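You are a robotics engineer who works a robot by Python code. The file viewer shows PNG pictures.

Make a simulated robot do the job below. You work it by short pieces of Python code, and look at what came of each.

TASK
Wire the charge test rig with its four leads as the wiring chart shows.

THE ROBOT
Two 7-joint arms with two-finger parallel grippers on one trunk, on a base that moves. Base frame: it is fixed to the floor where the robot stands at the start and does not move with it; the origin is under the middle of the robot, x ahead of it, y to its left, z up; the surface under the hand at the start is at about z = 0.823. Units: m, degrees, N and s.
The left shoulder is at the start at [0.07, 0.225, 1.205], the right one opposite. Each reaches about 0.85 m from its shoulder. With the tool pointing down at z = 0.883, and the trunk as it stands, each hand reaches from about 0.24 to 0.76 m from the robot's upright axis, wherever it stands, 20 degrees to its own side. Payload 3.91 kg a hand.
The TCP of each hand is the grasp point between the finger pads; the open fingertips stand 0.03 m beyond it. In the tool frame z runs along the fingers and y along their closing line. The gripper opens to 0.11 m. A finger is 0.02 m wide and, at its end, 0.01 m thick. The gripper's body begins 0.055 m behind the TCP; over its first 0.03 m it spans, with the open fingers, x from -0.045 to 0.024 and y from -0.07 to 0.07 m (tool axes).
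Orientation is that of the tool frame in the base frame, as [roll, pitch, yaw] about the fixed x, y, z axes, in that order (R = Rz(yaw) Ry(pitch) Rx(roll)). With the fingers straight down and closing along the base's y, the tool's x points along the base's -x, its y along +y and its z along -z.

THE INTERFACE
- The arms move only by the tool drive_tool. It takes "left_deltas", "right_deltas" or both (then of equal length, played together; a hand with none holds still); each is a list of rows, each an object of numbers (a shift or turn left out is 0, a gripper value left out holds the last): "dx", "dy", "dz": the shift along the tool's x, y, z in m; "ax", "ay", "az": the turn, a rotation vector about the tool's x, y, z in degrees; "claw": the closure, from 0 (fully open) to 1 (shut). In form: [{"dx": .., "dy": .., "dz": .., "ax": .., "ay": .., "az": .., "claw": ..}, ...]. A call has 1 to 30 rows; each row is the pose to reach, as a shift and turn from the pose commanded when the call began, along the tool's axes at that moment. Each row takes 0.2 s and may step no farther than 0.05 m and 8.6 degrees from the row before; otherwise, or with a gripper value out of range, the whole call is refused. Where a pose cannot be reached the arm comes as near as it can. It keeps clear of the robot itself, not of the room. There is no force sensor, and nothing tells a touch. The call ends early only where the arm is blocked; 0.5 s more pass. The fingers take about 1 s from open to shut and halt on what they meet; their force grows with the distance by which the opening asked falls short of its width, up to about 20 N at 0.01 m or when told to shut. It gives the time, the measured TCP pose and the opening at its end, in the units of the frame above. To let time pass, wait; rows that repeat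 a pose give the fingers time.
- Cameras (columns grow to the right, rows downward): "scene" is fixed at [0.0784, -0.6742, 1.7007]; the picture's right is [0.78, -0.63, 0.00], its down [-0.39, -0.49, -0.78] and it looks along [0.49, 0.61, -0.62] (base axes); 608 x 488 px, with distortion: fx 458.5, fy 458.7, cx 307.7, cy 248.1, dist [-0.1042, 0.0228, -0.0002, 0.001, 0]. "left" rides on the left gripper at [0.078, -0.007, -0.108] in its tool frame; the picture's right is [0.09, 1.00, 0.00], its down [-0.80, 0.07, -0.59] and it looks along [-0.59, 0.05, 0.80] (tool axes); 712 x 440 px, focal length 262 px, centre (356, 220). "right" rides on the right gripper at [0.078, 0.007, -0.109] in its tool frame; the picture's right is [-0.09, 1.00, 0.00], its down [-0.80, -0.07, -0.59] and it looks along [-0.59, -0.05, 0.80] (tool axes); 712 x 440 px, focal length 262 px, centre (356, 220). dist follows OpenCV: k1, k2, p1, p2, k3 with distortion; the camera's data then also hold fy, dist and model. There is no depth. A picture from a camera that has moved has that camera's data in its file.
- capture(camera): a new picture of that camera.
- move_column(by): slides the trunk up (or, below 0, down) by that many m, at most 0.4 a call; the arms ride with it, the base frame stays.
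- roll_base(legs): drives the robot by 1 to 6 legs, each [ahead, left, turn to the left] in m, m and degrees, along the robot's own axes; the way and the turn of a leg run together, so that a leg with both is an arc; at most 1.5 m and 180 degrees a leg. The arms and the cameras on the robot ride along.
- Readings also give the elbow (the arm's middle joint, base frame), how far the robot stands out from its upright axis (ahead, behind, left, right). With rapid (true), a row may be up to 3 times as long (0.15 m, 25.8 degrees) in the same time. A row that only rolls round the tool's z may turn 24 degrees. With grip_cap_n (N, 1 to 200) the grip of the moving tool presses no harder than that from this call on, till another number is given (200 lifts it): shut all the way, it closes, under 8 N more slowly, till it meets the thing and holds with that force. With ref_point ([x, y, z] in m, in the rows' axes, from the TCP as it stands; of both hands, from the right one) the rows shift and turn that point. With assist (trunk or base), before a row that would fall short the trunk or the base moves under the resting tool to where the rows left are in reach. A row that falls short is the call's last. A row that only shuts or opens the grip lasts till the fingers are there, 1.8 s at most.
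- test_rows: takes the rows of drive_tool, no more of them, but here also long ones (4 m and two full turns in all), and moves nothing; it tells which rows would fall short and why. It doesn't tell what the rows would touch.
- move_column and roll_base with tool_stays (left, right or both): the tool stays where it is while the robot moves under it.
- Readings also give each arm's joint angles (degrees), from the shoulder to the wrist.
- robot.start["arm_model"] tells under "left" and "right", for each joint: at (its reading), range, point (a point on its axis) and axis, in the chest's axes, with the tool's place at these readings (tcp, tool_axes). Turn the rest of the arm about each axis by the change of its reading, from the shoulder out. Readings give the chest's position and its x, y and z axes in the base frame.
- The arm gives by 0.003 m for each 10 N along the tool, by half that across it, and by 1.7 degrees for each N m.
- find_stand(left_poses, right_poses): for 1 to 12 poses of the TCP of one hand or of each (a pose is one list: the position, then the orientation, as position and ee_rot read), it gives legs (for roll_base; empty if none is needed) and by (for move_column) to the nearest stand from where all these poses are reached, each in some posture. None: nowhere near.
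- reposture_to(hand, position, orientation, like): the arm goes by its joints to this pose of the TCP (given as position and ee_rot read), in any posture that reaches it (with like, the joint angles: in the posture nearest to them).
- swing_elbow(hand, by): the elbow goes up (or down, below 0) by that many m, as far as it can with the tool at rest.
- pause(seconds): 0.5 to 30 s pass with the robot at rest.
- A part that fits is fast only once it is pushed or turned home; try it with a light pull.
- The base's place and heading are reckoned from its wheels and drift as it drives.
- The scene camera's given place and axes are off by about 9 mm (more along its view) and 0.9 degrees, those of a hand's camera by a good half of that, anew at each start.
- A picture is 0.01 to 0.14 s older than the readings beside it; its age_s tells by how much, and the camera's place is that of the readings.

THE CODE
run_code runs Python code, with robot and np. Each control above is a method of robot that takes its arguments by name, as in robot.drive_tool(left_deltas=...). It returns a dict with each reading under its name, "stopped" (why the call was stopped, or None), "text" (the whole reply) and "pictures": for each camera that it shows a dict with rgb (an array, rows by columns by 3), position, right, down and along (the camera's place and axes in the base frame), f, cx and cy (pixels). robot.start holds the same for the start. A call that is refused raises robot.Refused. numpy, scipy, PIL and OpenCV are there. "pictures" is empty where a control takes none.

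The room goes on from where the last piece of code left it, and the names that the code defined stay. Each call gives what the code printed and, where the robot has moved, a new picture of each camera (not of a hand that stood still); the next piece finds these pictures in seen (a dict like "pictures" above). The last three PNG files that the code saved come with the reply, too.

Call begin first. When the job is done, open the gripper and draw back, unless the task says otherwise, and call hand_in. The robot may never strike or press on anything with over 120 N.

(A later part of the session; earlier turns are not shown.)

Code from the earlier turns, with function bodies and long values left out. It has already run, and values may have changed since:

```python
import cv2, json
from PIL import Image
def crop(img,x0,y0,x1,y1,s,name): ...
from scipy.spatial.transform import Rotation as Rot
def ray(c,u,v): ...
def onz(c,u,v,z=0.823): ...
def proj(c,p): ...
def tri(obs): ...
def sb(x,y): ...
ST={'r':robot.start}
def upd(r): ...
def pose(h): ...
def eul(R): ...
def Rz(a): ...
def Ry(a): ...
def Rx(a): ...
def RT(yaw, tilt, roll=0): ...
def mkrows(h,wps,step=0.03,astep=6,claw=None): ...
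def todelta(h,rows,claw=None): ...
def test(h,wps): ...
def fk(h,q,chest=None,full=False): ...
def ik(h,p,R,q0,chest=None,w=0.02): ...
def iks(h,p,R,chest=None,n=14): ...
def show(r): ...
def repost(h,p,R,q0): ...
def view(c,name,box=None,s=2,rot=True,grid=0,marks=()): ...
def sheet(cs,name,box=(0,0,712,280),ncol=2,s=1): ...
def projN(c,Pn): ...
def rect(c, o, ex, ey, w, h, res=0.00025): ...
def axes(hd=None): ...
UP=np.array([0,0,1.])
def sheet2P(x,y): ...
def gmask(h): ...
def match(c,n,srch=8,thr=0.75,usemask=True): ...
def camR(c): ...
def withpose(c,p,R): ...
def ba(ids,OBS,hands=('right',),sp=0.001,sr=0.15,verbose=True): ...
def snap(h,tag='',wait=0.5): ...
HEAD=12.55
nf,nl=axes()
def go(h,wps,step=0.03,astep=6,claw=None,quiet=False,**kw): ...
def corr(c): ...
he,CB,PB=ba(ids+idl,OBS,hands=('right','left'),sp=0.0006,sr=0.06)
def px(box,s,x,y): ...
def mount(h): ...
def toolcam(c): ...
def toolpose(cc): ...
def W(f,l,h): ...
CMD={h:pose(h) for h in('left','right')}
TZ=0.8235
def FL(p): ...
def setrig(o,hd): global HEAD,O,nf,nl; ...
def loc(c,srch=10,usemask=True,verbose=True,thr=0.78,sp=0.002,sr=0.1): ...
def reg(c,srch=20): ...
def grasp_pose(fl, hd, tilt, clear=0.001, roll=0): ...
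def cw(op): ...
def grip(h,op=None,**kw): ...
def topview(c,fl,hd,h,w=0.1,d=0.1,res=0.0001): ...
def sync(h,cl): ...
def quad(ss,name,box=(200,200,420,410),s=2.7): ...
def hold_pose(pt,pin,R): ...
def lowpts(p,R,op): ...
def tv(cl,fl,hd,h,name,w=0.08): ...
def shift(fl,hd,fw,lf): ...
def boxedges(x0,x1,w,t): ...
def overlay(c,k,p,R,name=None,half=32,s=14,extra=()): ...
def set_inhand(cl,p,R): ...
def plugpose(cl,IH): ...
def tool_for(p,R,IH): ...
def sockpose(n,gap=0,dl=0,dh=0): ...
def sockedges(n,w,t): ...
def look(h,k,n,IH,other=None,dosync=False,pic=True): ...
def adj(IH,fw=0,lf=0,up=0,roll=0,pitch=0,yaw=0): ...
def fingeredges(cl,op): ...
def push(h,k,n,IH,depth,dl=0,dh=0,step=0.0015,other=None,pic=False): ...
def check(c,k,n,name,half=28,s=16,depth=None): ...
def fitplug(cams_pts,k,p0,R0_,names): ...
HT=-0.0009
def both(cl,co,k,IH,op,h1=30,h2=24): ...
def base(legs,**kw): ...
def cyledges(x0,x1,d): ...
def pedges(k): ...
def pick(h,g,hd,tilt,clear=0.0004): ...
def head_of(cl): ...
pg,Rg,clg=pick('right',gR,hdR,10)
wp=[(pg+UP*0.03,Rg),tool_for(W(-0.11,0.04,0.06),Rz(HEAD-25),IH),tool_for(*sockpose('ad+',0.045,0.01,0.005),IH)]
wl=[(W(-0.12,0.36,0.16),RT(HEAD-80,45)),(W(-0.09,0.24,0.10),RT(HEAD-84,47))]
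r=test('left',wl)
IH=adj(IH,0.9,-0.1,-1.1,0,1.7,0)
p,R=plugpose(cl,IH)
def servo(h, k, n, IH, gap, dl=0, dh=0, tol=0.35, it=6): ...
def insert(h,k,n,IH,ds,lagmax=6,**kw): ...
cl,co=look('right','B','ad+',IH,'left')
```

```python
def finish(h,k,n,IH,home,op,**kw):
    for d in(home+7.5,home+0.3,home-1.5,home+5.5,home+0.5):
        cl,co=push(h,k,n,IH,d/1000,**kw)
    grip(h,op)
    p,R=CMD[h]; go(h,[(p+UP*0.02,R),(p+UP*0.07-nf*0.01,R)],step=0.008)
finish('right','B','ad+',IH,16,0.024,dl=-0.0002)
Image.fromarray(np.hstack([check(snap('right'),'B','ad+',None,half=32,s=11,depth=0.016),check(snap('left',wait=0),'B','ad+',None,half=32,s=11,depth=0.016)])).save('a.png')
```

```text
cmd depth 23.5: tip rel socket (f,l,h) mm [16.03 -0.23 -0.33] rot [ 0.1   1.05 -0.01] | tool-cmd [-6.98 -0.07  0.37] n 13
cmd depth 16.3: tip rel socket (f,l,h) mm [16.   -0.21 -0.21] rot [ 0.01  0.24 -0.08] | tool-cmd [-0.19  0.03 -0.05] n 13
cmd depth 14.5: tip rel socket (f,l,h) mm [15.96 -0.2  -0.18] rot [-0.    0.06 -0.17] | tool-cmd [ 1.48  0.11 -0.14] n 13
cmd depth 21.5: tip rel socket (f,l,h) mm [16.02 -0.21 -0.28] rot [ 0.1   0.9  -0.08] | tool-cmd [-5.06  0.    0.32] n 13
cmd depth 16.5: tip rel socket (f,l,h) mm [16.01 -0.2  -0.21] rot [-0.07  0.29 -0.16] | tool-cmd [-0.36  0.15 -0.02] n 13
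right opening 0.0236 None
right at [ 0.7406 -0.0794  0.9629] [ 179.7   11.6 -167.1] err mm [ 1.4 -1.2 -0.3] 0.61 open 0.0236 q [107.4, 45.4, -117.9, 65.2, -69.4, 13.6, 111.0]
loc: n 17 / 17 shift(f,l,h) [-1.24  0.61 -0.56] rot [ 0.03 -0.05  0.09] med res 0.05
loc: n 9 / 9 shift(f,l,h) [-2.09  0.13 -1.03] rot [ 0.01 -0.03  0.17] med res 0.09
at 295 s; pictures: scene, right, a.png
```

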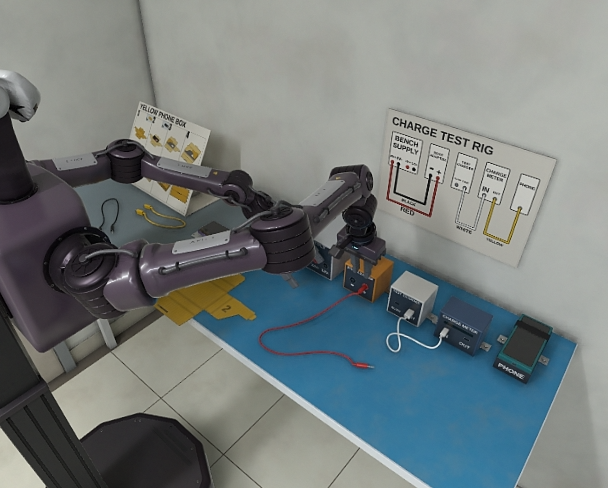

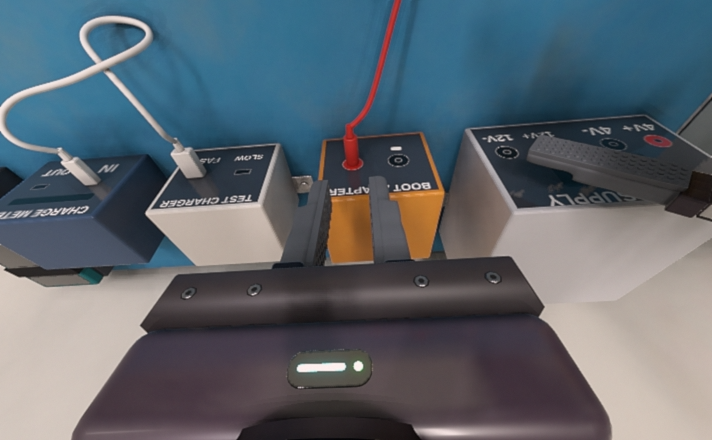

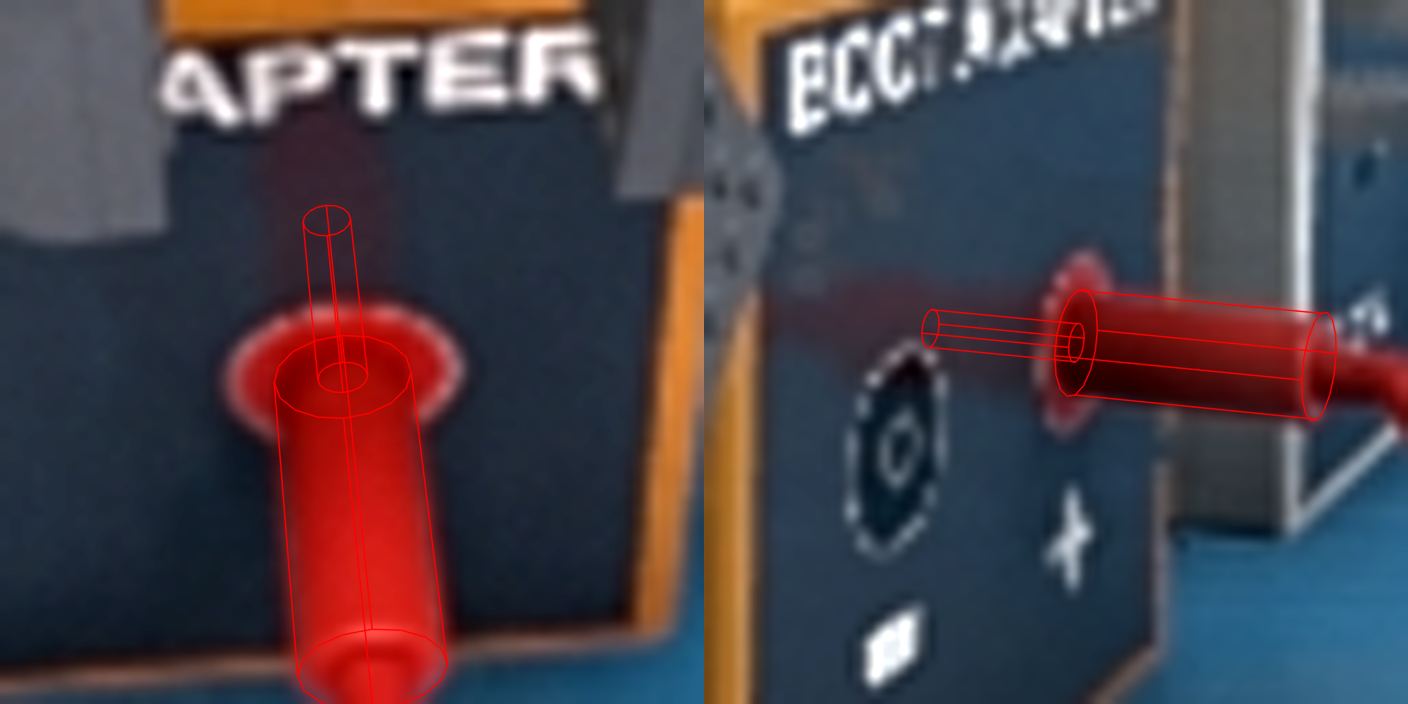

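```python
go('right',[(W(-0.10,0.10,0.2),RT(HEAD,20)),(W(-0.22,0.12,0.25),RT(HEAD+10,25))],step=0.02)
wl=[(W(-0.14,0.35,0.2),RT(HEAD-80,35)),(W(-0.24,0.65,0.24),RT(HEAD-85,20)),(W(-0.27,0.85,0.2),RT(HEAD-100,10))]
r=test('left',wl)
if 'every row' in r['text']:
    go('left',wl,step=0.025,claw=cw(0.026))
    c=snap('left'); view(c,'a.png',(100,0,612,260),2.5,grid=20)
```

```text
right at [ 0.5521 -0.0983  1.073 ] [ 180.    25.1 -157.6] err mm [ 0.9 -1.2 -0.5] 0.1 open 0.0236 q [157.1, 87.3, -134.6, 123.0, -84.7, 3.5, 115.9]
left hand would fall short: row 3 (row 3: joint 3, 5 at its end (1 is at the shoulder); short by 0.019 m and 2.0 degrees; another posture of the arm reaches the last pose; with assist the robot looks for a place from which the rows are in reach)
at 298 s; pictures: scene, right
```

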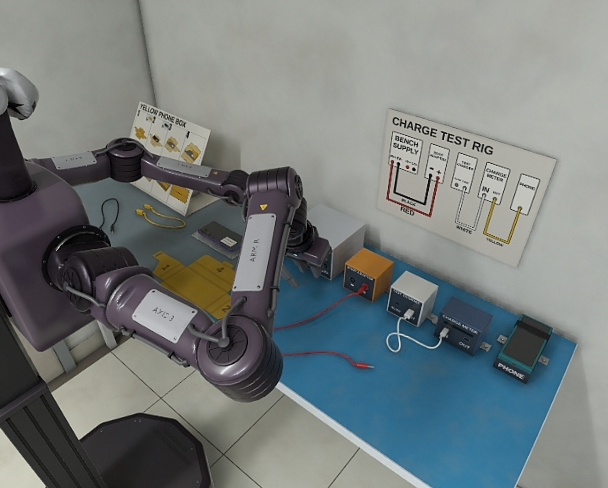

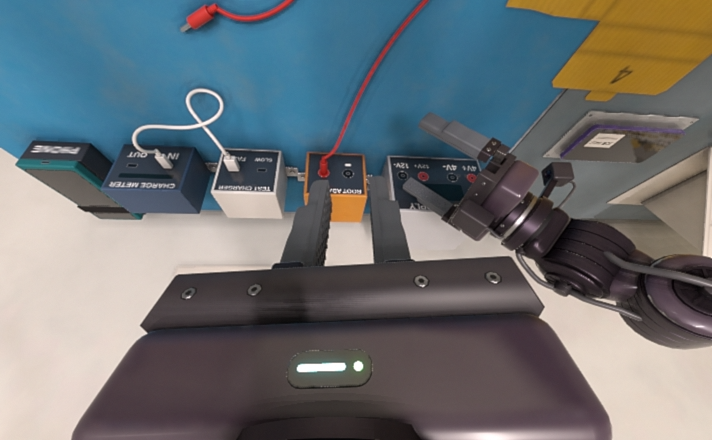

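```python
c0=dict(robot.start['pictures']['left']); c0['hand']='left'; c0=corr(c0)
O0=PB['SLOW'].copy(); O0[2]=TZ; a0,b0=axes(12.55)
def FL0(p): d=p-O0; return np.array([d@a0,d@b0,d[2]])
im=rect(c0,O0+a0*(-0.2)+b0*0.9+UP*0.003,-b0,-a0,0.6,0.4,0.0005)[0]
for f in np.arange(-0.4,0.001,0.05):
    y=int((0-f)/0.0005); cv2.line(im,(0,y),(1200,y),(255,255,255),1) ; cv2.putText(im,'%.2f'%f,(2,y-3),0,0.45,(255,0,0),1)
for l in np.arange(0.6,1.201,0.05):
    x=int((1.2-l)/0.0005); cv2.line(im,(x,0),(x,800),(255,255,255),1); cv2.putText(im,'%.2f'%l,(x+2,795),0,0.45,(255,0,0),1)
Image.fromarray(im).save('a.png')
```

```text
at 298 s; pictures: a.png
```

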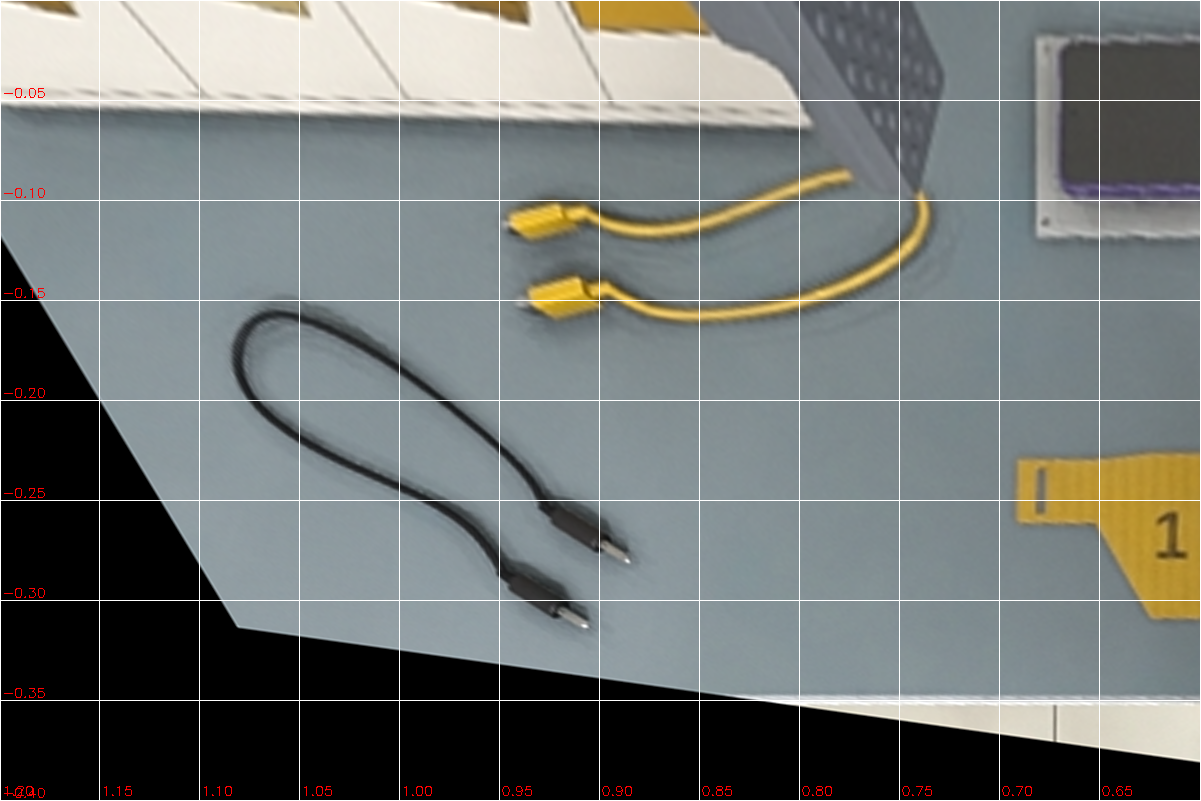

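```python
def chest_at(f,l,dz=0,yaw=0):
    p=W(f,l,0); p[2]=1.203+dz; return (p+nf*0.005,Rz(HEAD+yaw))
def chain(h,wps,chest,q0):
    q=np.array(q0,float); out=[]
    for p,R in wps:
        q,e,ea,m=ik(h,np.array(p),R,q,chest); out.append((np.round(q).astype(int).tolist(),round(e*1000),round(m)))
    return out
gB=(-0.296,0.934); hdB=-122
pg,Rg=grasp_pose(gB,hdB,10)
for f,l,dz in[(-0.66,0.4845,0),(-0.66,0.4845,0.1),(-0.8,0.6,0),(-0.8,0.7,0),(-0.8,0.7,0.1),(-0.76,0.85,0.0),(-0.76,0.85,0.1)]:
    print(f,l,dz,chain('left',[(pg+UP*0.12,Rg),(pg,Rg)],chest_at(f,l,dz),[120,60,-110,100,-70,40,20]))
    print('    high',chain('left',[(W(-0.22,0.92,0.3),RT(HEAD-90,15)),(W(-0.22,0.92,0.56),RT(HEAD-60,25))],chest_at(f,l,0.23),[120,60,-110,100,-70,40,20]))
```

```text
-0.66 0.4845 0 [([140, 77, -147, 97, -84, 19, -17], 37, 0), ([79, 85, -95, 96, -78, 7, -21], 0, 6)]
    high [([98, 77, -109, 88, -75, 17, 11], 0, 9), ([4, 129, -6, 97, -58, 56, 55], 0, 18)]
-0.66 0.4845 0.1 [([83, 86, -95, 98, -82, 7, -21], 0, 2), ([60, 77, -91, 87, -64, 5, -24], 0, 20)]
    high [([98, 77, -109, 88, -75, 17, 11], 0, 9), ([4, 129, -6, 97, -58, 56, 55], 0, 18)]
-0.8 0.6 0 [([121, 50, -132, 86, -75, 31, -1], 0, 9), ([97, 52, -119, 79, -69, 18, -4], 0, 15)]
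    high [([98, 44, -118, 65, -66, 28, 24], 0, 18), ([135, 48, -128, 75, -73, 43, 59], 0, 11)]
-0.8 0.7 0 [([119, 42, -127, 93, -70, 30, 16], 0, 14), ([97, 43, -117, 86, -66, 16, 11], 0, 18)]
    high [([97, 38, -114, 73, -63, 23, 38], 0, 21), ([132, 44, -120, 84, -68, 38, 76], 0, 16)]
-0.8 0.7 0.1 [([100, 44, -119, 88, -67, 18, 12], 0, 17), ([78, 40, -108, 74, -62, 8, 3], 0, 22)]
    high [([97, 38, -114, 73, -63, 23, 38], 0, 21), ([132, 44, -120, 84, -68, 38, 76], 0, 16)]
-0.76 0.85 0.0 [([117, 29, -119, 101, -63, 28, 41], 0, 21), ([96, 28, -115, 94, -62, 12, 34], 0, 22)]
    high [([96, 26, -111, 83, -60, 16, 60], 0, 24), ([129, 34, -109, 95, -63, 31, 100], 0, 21)]
-0.76 0.85 0.1 [([100, 28, -116, 96, -62, 14, 36], 0, 22), ([78, 26, -109, 82, -61, 2, 24], 0, 23)]
    high [([96, 26, -111, 83, -60, 16, 60], 0, 24), ([129, 34, -109, 95, -63, 31, 100], 0, 21)]
at 298 s; pictures: none, as the robot has not moved
```

```python
go('left',[(W(-0.12,0.33,0.17),RT(HEAD-82,40)),(W(-0.15,0.55,0.2),RT(HEAD-85,25))],step=0.025,claw=cw(0.026))
def column(by,**kw):
    r=upd(robot.move_column(by=by,**kw)); print('stopped',r['stopped'],r['chest position'],r['trunk travel left (down, up)'])
    for h in CMD: CMD[h]=pose(h)
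    return r
column(0.1)
base([[-0.13,0.22,0]])
print(FL(pose('left')[0]),FL(pose('right')[0]))
pg,Rg=grasp_pose(gB,hdB,10,clear=HT+0.0005)
r=test('left',[(pg+UP*0.15,Rg),(pg+UP*0.06,Rg),(pg,Rg)])
if 'every row' in r['text']:
    go('left',[(pg+UP*0.15,Rg),(pg+UP*0.06,Rg)],step=0.02)
    c=snap('left'); cl=corr(c); sync('left',cl); tv(cl,gB,hdB,HT+0.0055,'a.png',w=0.1)
```

```text
left at [0.5265 0.3389 1.0234] [179.9  25.1 107.3] err mm [-0.6  1.  -0.1] 0.16 open 0.0258 q [108.9, 39.1, -104.4, 100.0, -60.5, 23.0, 72.4]
stopped None [0.0489, 0.1611, 1.3034] [-0.8, 0.14]
stopped None [-0.1341, 0.3423, 12.1] base f,l [-0.7947  0.6966]
[-0.2808  0.7656  0.2997] [-0.3529  0.3353  0.3487]
every row is in reach
left at [0.3021 0.6869 0.9142] [179.8   9.9  70.2] err mm [-1.5  0.5 -0.2] 0.29 open 0.0258 q [96.7, 42.6, -124.2, 87.5, -57.9, 15.6, 13.7]
sync: cam-tool minus cmd (f,l,h) [-0.68  0.05  1.52] rot [ 0.05 -0.13 -0.02] | minus reading [ 1.  -0.7  1.7]
at 310 s; pictures: scene, right, left, a.png
```

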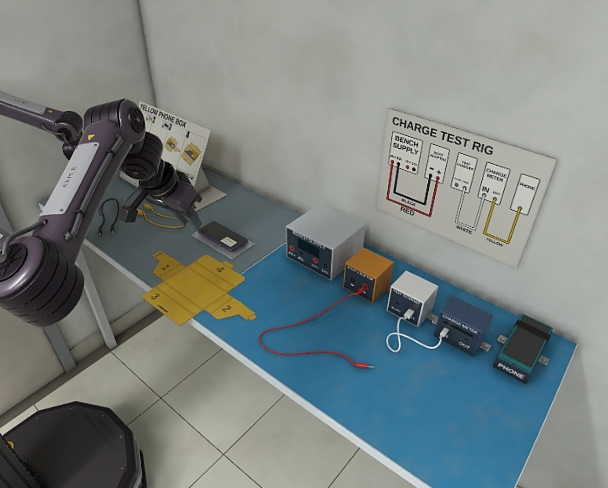

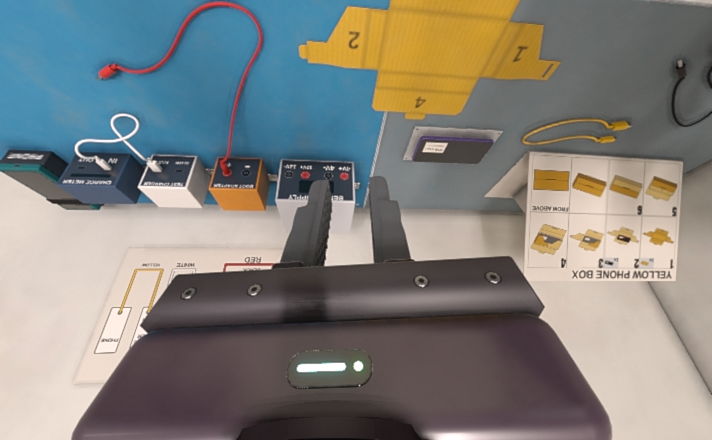

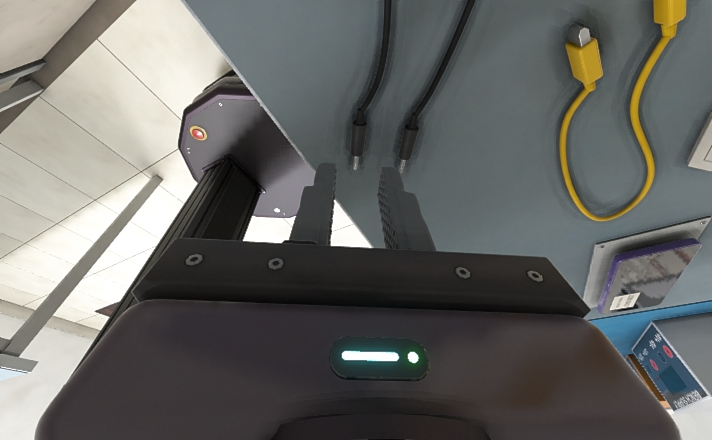

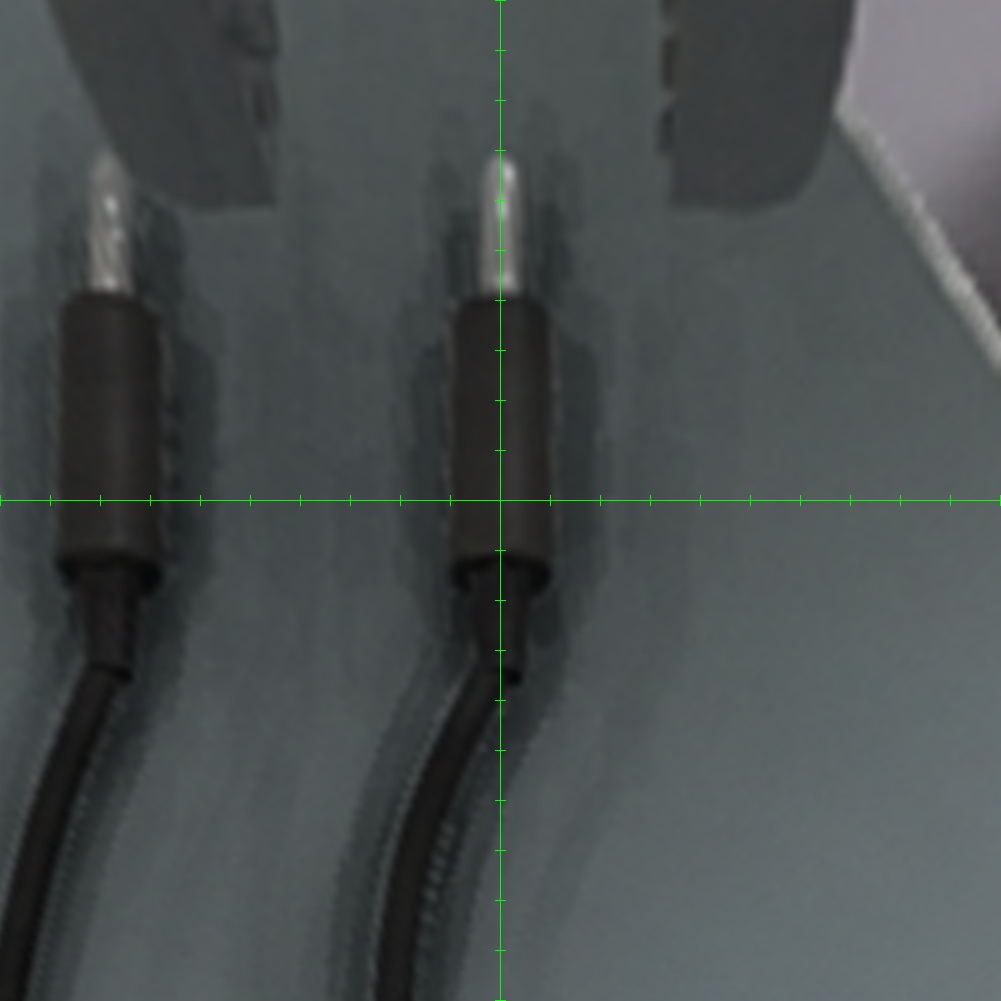

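```python
clA=cl
gB=shift(gB,hdB,0.003,0); pg,Rg=grasp_pose(gB,hdB,10,clear=HT+0.0005)
go('left',[(pg+UP*0.014,Rg)],step=0.012)
c=snap('left'); cl=corr(c); sync('left',cl)
Image.fromarray(np.hstack([topview(clA,gB,hdB,HT+0.0055,0.07,0.09),topview(cl,gB,hdB,HT+0.0055,0.07,0.09)])).save('a.png')
for q in(clA,cl): d=W(*gB,0.005)-q['position']; print(np.degrees(np.arctan2(-d[2],np.hypot(d[0],d[1]))),1/np.tan(np.arctan2(-d[2],np.hypot(d[0],d[1]))))
```

```text
left at [0.3012 0.6831 0.8666] [179.9   9.9  70.3] err mm [-1.4 -0.5 -1.8] 0.18 open 0.0258 q [90.3, 40.0, -124.6, 82.8, -53.4, 13.8, 12.6]
sync: cam-tool minus cmd (f,l,h) [-0.31  2.41 -1.02] rot [ 0.06 -0.19 -0.12] | minus reading [0.4 2.8 1.3]
61.152806294924616 0.5508277665351755
53.43994246468201 0.7415844713916145
at 312 s; pictures: scene, left, a.png
```

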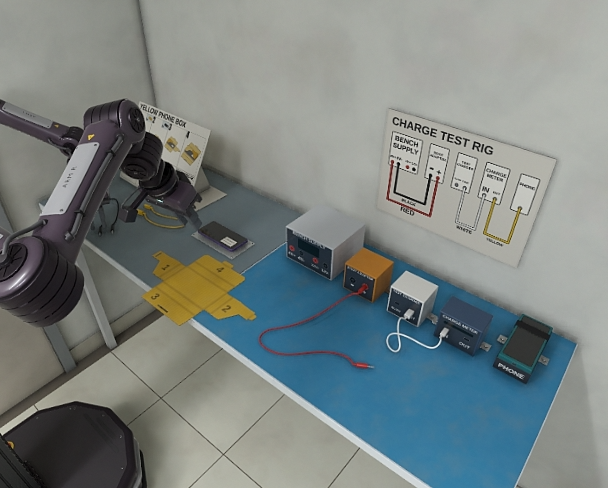

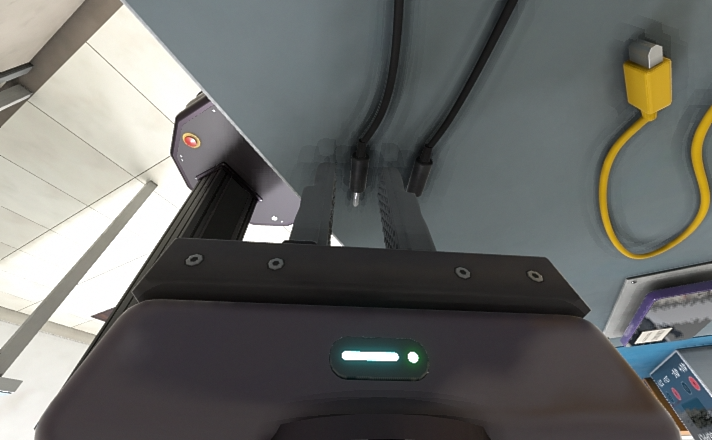

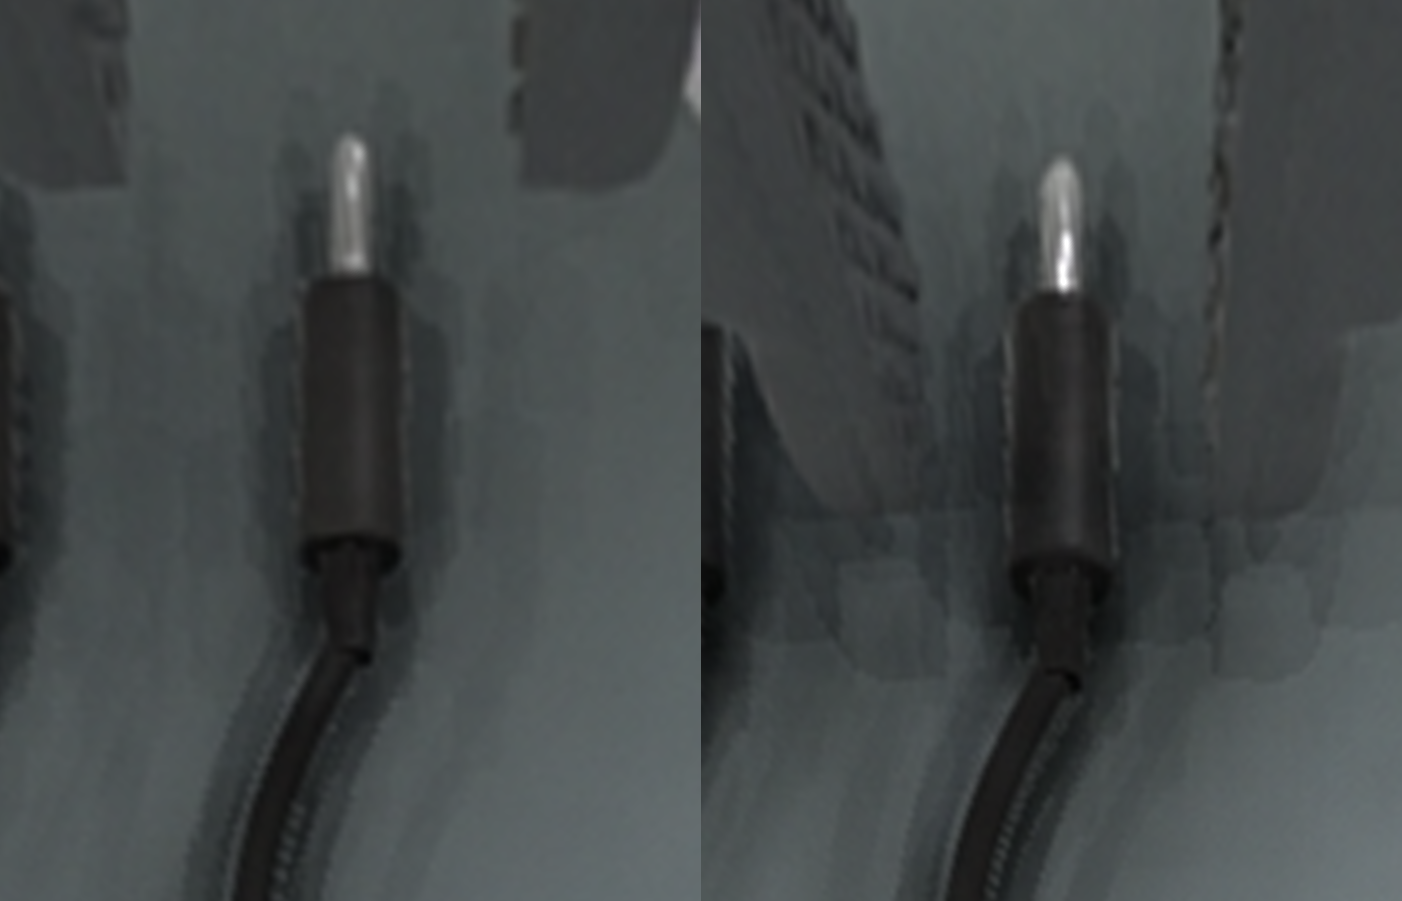

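```python
gB=shift(gB,hdB,-0.0025,-0.001); pg,Rg=grasp_pose(gB,hdB,10,clear=HT+0.0006)
go('left',[(pg,Rg)],step=0.005); grip('left')
c=snap('left'); clg=corr(c); print('tool',FL(toolpose(clg)[0]),'wanted',FL(pg))
IHL=(np.array([-0.0325,0.0,0.0330]),RT(0,10).T@Ry(0))
overlay(clg,'B',*plugpose(clg,IHL),name='b.png',half=46,s=10);
```

```text
left at [0.3039 0.6828 0.8538] [180.    9.8  70.3] err mm [ 1.4 -3.5 -0.7] 0.24 open 0.0258 q [88.4, 38.8, -124.7, 80.8, -52.2, 13.7, 12.1]
left opening 0.0097 None
tool [-0.2919  0.938   0.0316] wanted [-0.2944  0.9385  0.031 ]
at 315 s; pictures: scene, left, b.png
```

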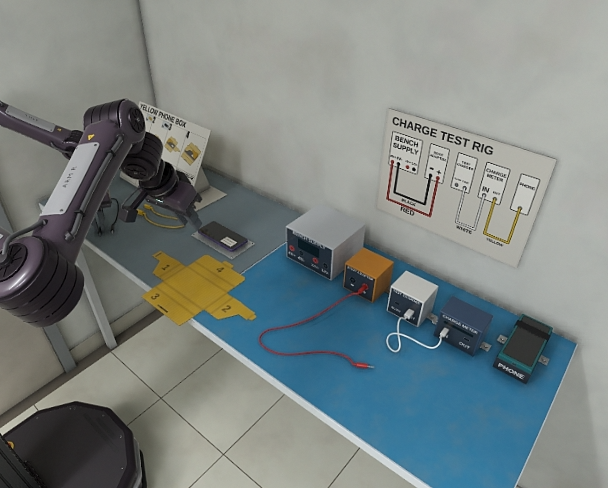

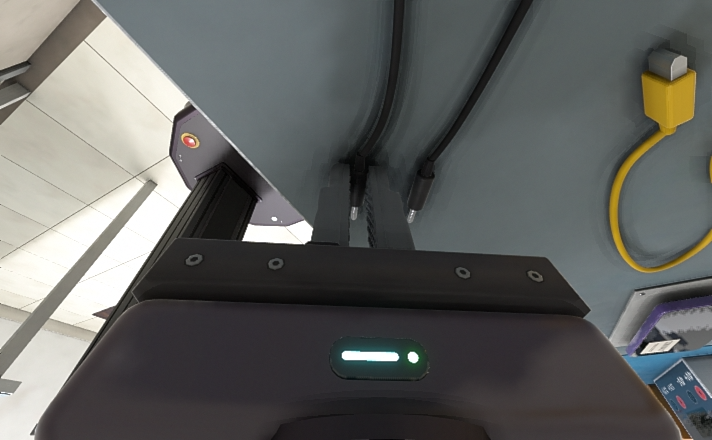

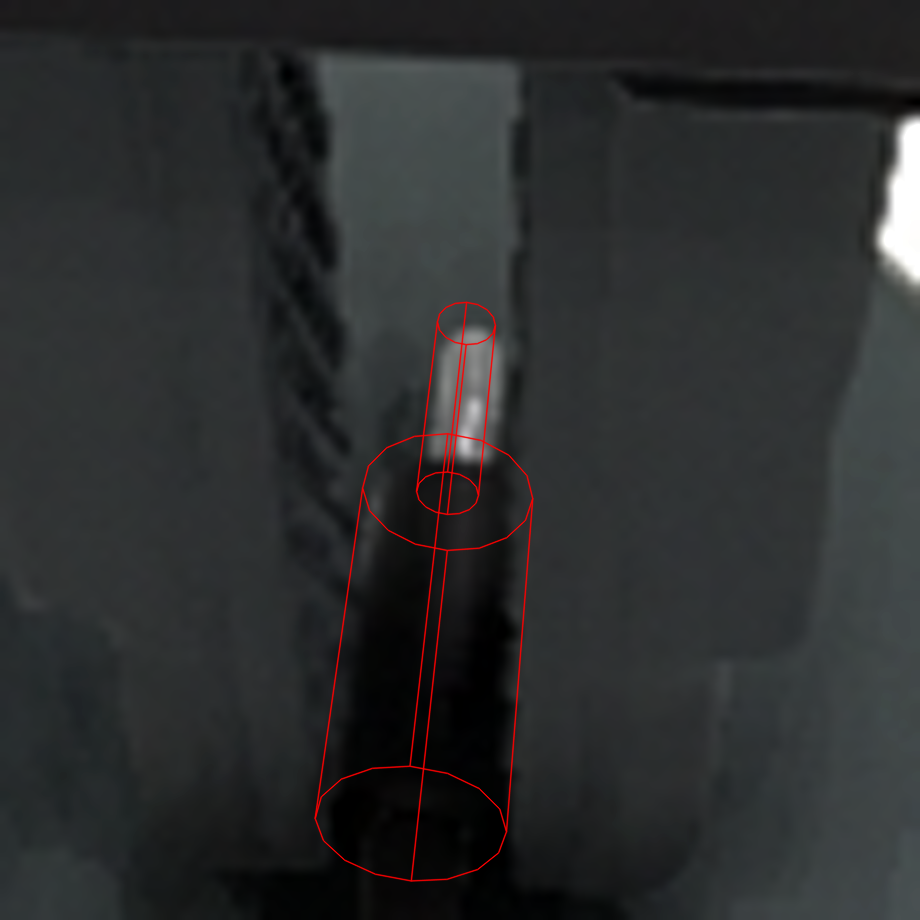

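```python
IHL=adj(IHL,-1.5,-0.4,0)
wr=[(W(-0.36,0.42,0.33),RT(HEAD+60,38))]
r=test('right',wr)
if 'every row' in r['text']: go('right',wr,step=0.025)
go('left',[(pg+UP*0.05,Rg)],step=0.01)
column(0.13)
wl=[(W(-0.26,0.90,0.28),RT(HEAD-90,12)),(W(-0.235,0.86,0.40),RT(HEAD-55,15))]
r=test('left',wl+[(W(-0.235,0.86,0.58),RT(HEAD-55,20))])
go('left',wl,step=0.01,astep=3)
c=snap('right'); view(c,'a.png',(150,0,550,270),3,grid=20)
```

```text
every row is in reach
right at [0.3501 0.1655 1.1541] [ 179.8   38.  -107.5] err mm [ 0.2 -0.3  0.6] 0.25 open 0.0236 q [151.1, 92.5, -137.2, 122.3, -67.7, 22.4, 68.7]
left at [0.3029 0.6837 0.9056] [-179.7   10.4   70.4] err mm [ 0.4 -2.6  1.1] 0.5 open 0.0097 q [93.3, 41.7, -122.9, 85.1, -57.3, 15.1, 12.6]
stopped None [-0.1274, 0.3476, 1.434] [-0.933, 0.007]
every row is in reach
left at [0.3771 0.6198 1.226 ] [179.7  15.  137.6] err mm [-0.2 -2.6  2.5] 0.38 open 0.0097 q [104.7, 42.1, -101.2, 93.2, -72.8, 11.2, 88.4]
at 327 s; pictures: scene, right, left, a.png
```

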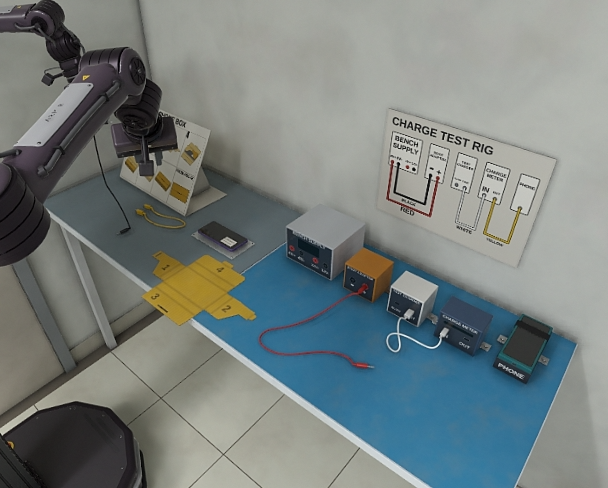

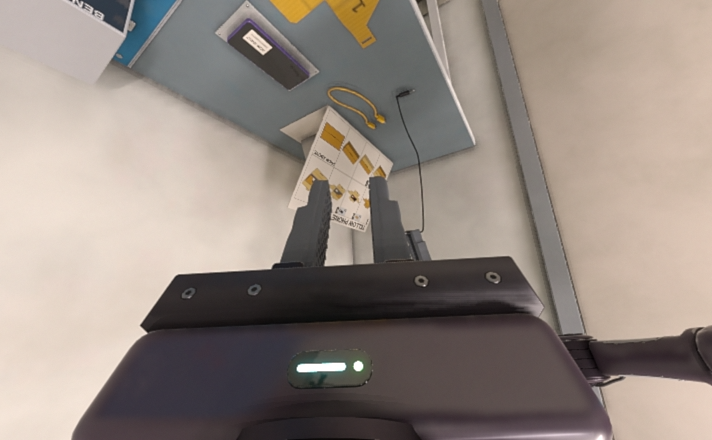

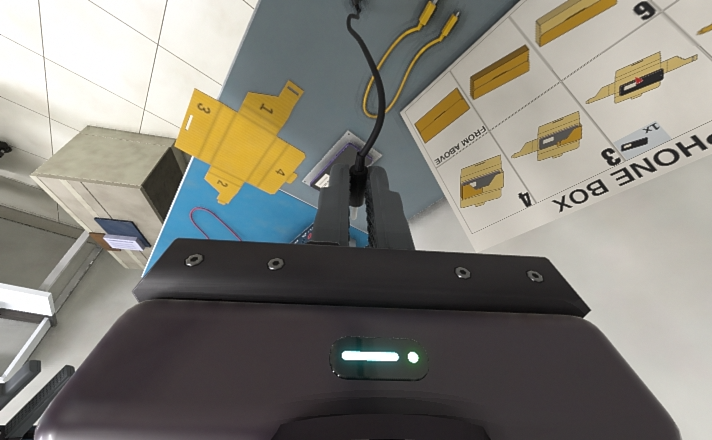

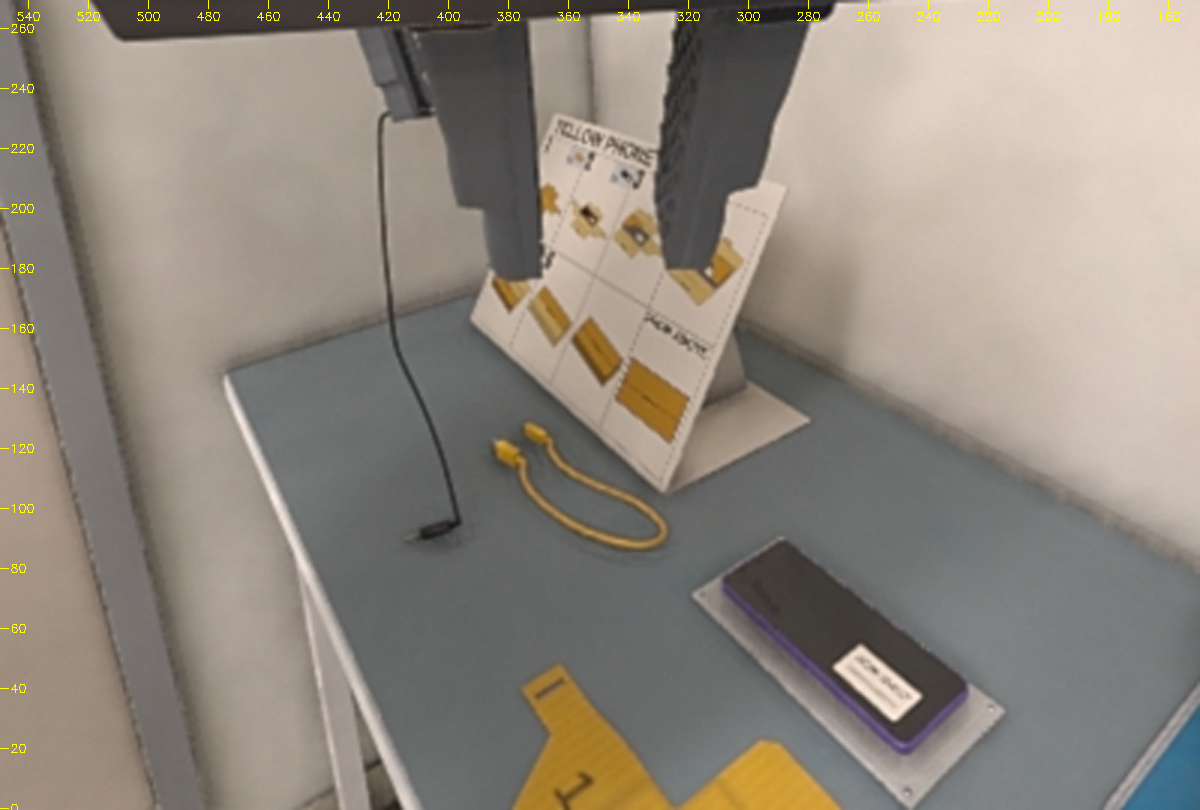

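```python
go('left',[(W(-0.235,0.86,0.46),RT(HEAD-55,15))],step=0.003)
go('left',[(W(-0.235,0.86,0.54),RT(HEAD-55,15))],step=0.008)
cs=[snap('right',wait=w) for w in(0,0.5,0.5,0.5)]
sheet(cs,'a.png',box=(340,60,480,260),ncol=4,s=2.5)
```

```text
left at [0.3756 0.6183 1.2831] [179.7  14.9 137.5] err mm [-1.7 -4.1 -0.4] 0.34 open 0.0097 q [117.5, 40.1, -109.0, 93.4, -72.1, 20.7, 91.1]
left at [0.3752 0.6195 1.3659] [179.7  14.9 137.5] err mm [-2.1 -2.9  2.4] 0.34 open 0.0097 q [131.6, 35.3, -116.6, 89.3, -73.0, 33.5, 90.9]
at 341 s; pictures: scene, left, a.png
```

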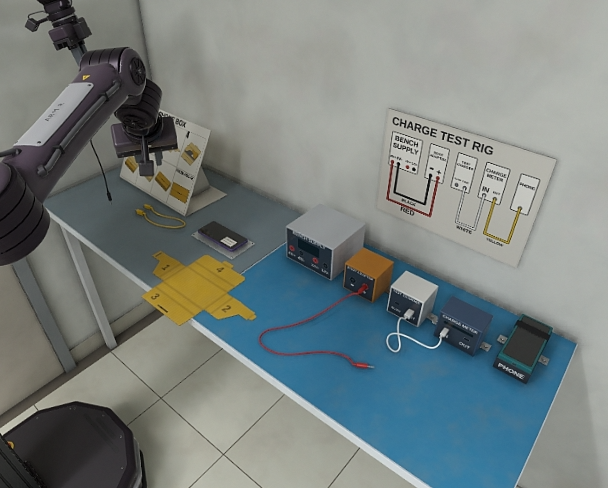

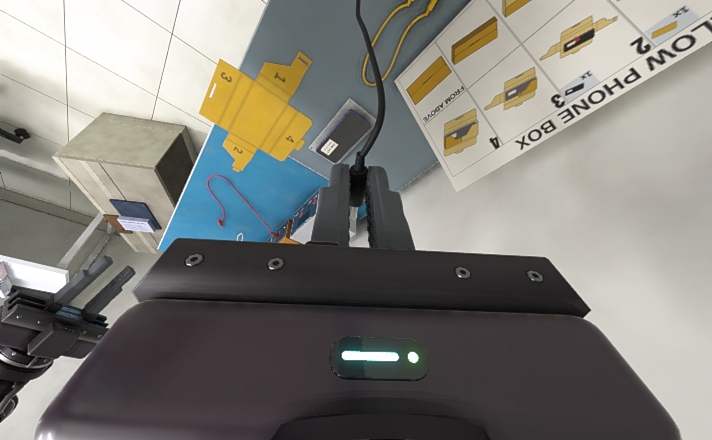

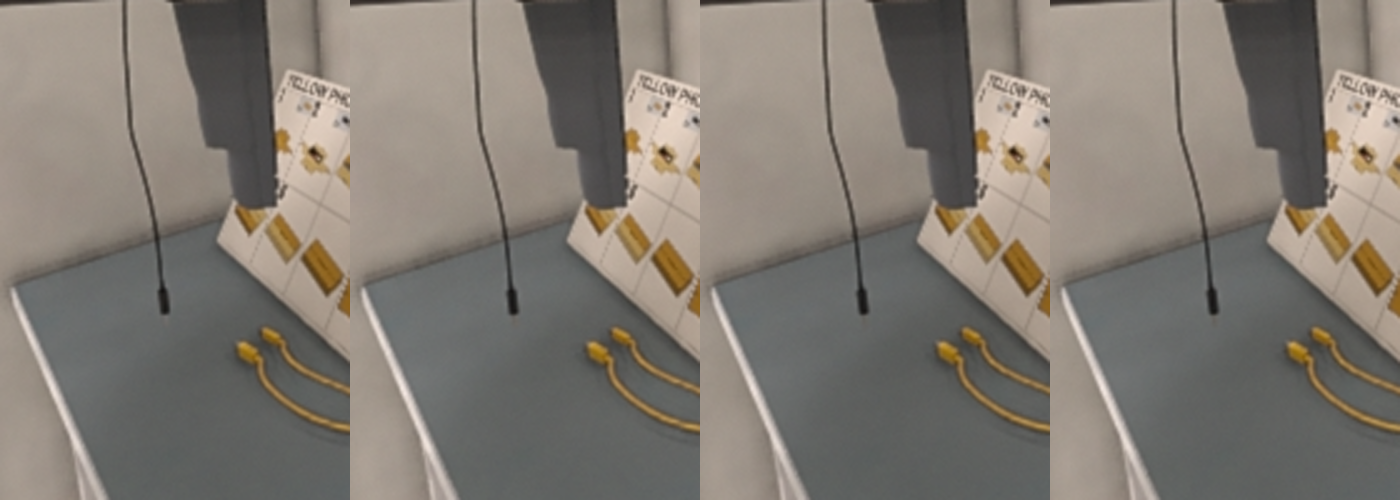

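```python
cr=corr(cs[-1]); S=snap('scene',wait=0)
print(FL(tri([(cr,479.5-165/2.5,259.5-315/2.5),(S,110,201)])[0]))
base([[0,-0.62,0]])
cs=[snap('right',wait=w) for w in(0,0.5,0.5,0.5)]
sheet(cs,'a.png',box=(300,40,520,260),ncol=4,s=1.7); print(FL(pose('left')[0]))
```

```text
[-0.2305  0.9652  0.0677]
stopped None [-0.0021, -0.2502, 12.1] base f,l [-0.7933  0.0895]
[-0.2374  0.2469  0.5417]
at 347 s; pictures: scene, right, left, a.png
```

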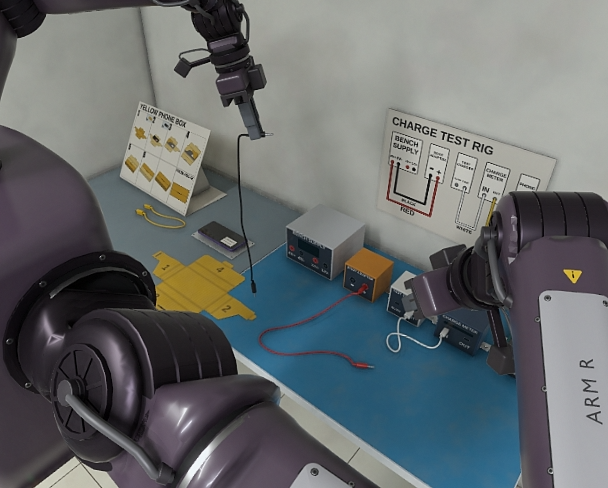

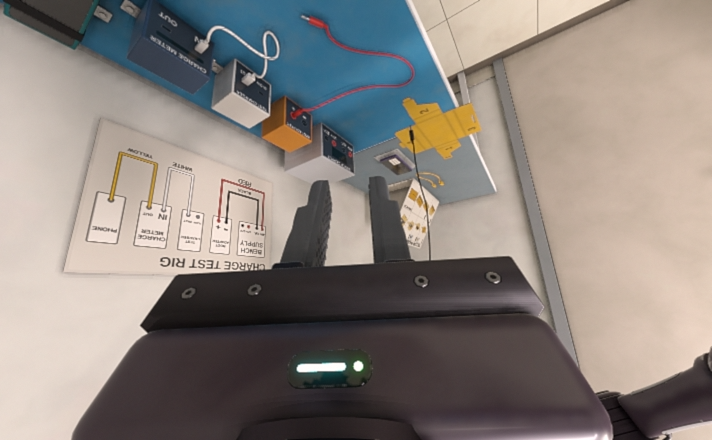

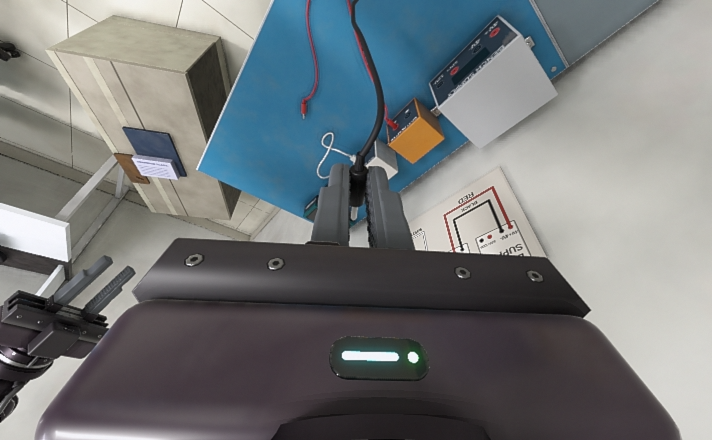

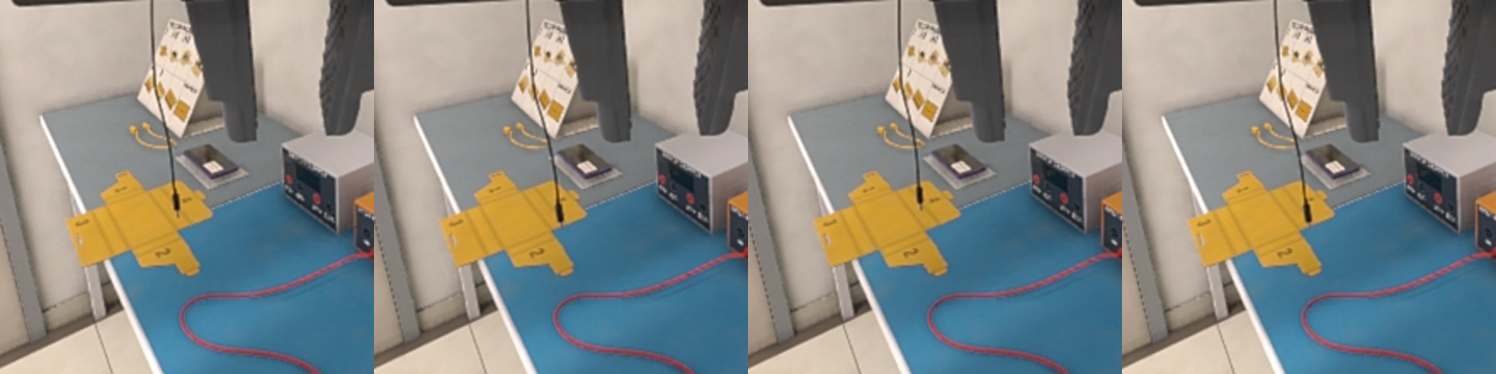

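```python
keep=CMD['left']
base([[0.13,0.02,0.3]],tool_stays='left')
c=snap('right'); 
try: reg(c,25)
except AssertionError: print('reg failed')
print(FL(pose('left')[0]),FL(pose('right')[0]),ST['r']['left_joint angles'])
wl=[(W(-0.085,0.19,0.53),RT(HEAD-30,15)),(W(-0.085,0.19,0.47),RT(HEAD-30,15)),(W(-0.15,0.195,0.39),RT(HEAD-30,15)),(W(-0.20,0.23,0.28),RT(HEAD-25,15))]
test('left',wl)
```

```text
stopped None [0.1248, -0.2059, 12.8] base f,l [-0.6599  0.1055]
loc: n 3 / 3 shift(f,l,h) [-7.07 -6.22  1.26] rot [ 0.09  0.11 -0.55] med res 0.09
reg failed
[-0.2376  0.2454  0.5416] [-0.2286 -0.1705  0.461 ] [136.9, 48.5, -106.8, 119.7, -75.8, 31.2, 110.0]
every row is in reach
at 354 s; pictures: scene, right
```

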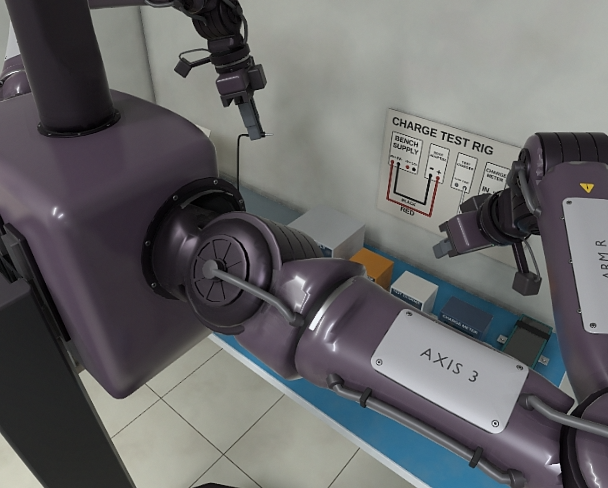

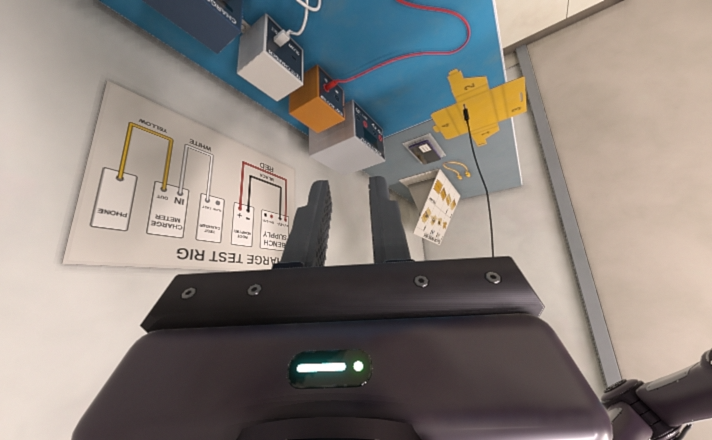

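```python
wr=[(W(-0.2,-0.06,0.2),RT(HEAD+40,35))]
r=test('right',wr); go('right',wr,step=0.025)
c=snap('right'); reg(c,20); cl=loc(c); sync('right',cl)
wl=[(W(-0.085,0.19,0.53),RT(HEAD-30,15))]
go('left',wl,step=0.006,astep=2)
cs=[snap('right',wait=w) for w in(0,0.5,0.5,0.5)]
sheet(cs,'a.png',box=(250,60,550,270),ncol=2,s=2.3)
```

```text
every row is in reach
right at [ 0.6107 -0.2699  1.02  ] [-179.8   35.  -127.7] err mm [ 1.2 -1.3 -3.5] 0.29 open 0.0236 q [81.7, 61.3, -121.9, 113.7, -17.3, -19.9, 85.4]
loc: n 9 / 9 shift(f,l,h) [-6.06 -4.54  0.57] rot [-0.11  0.   -0.55] med res 0.05
rig moved [ 4.3  9.1 -0.4] yaw 0.55
loc: n 9 / 9 shift(f,l,h) [0.07 0.22 0.42] rot [-0.09 -0.02  0.02] med res 0.05
sync: cam-tool minus cmd (f,l,h) [ 0.72 -1.25 -2.73] rot [-0.09 -0.05 -0.23] | minus reading [-0.   0.2  0.8]
left at [0.6686 0.0082 1.3525] [-180.    14.9  163.1] err mm [-0.7  0.3 -1. ] 0.16 open 0.0097 q [127.4, 22.5, -113.7, 83.5, -71.6, 27.1, 123.1]
at 367 s; pictures: scene, right, left, a.png
```

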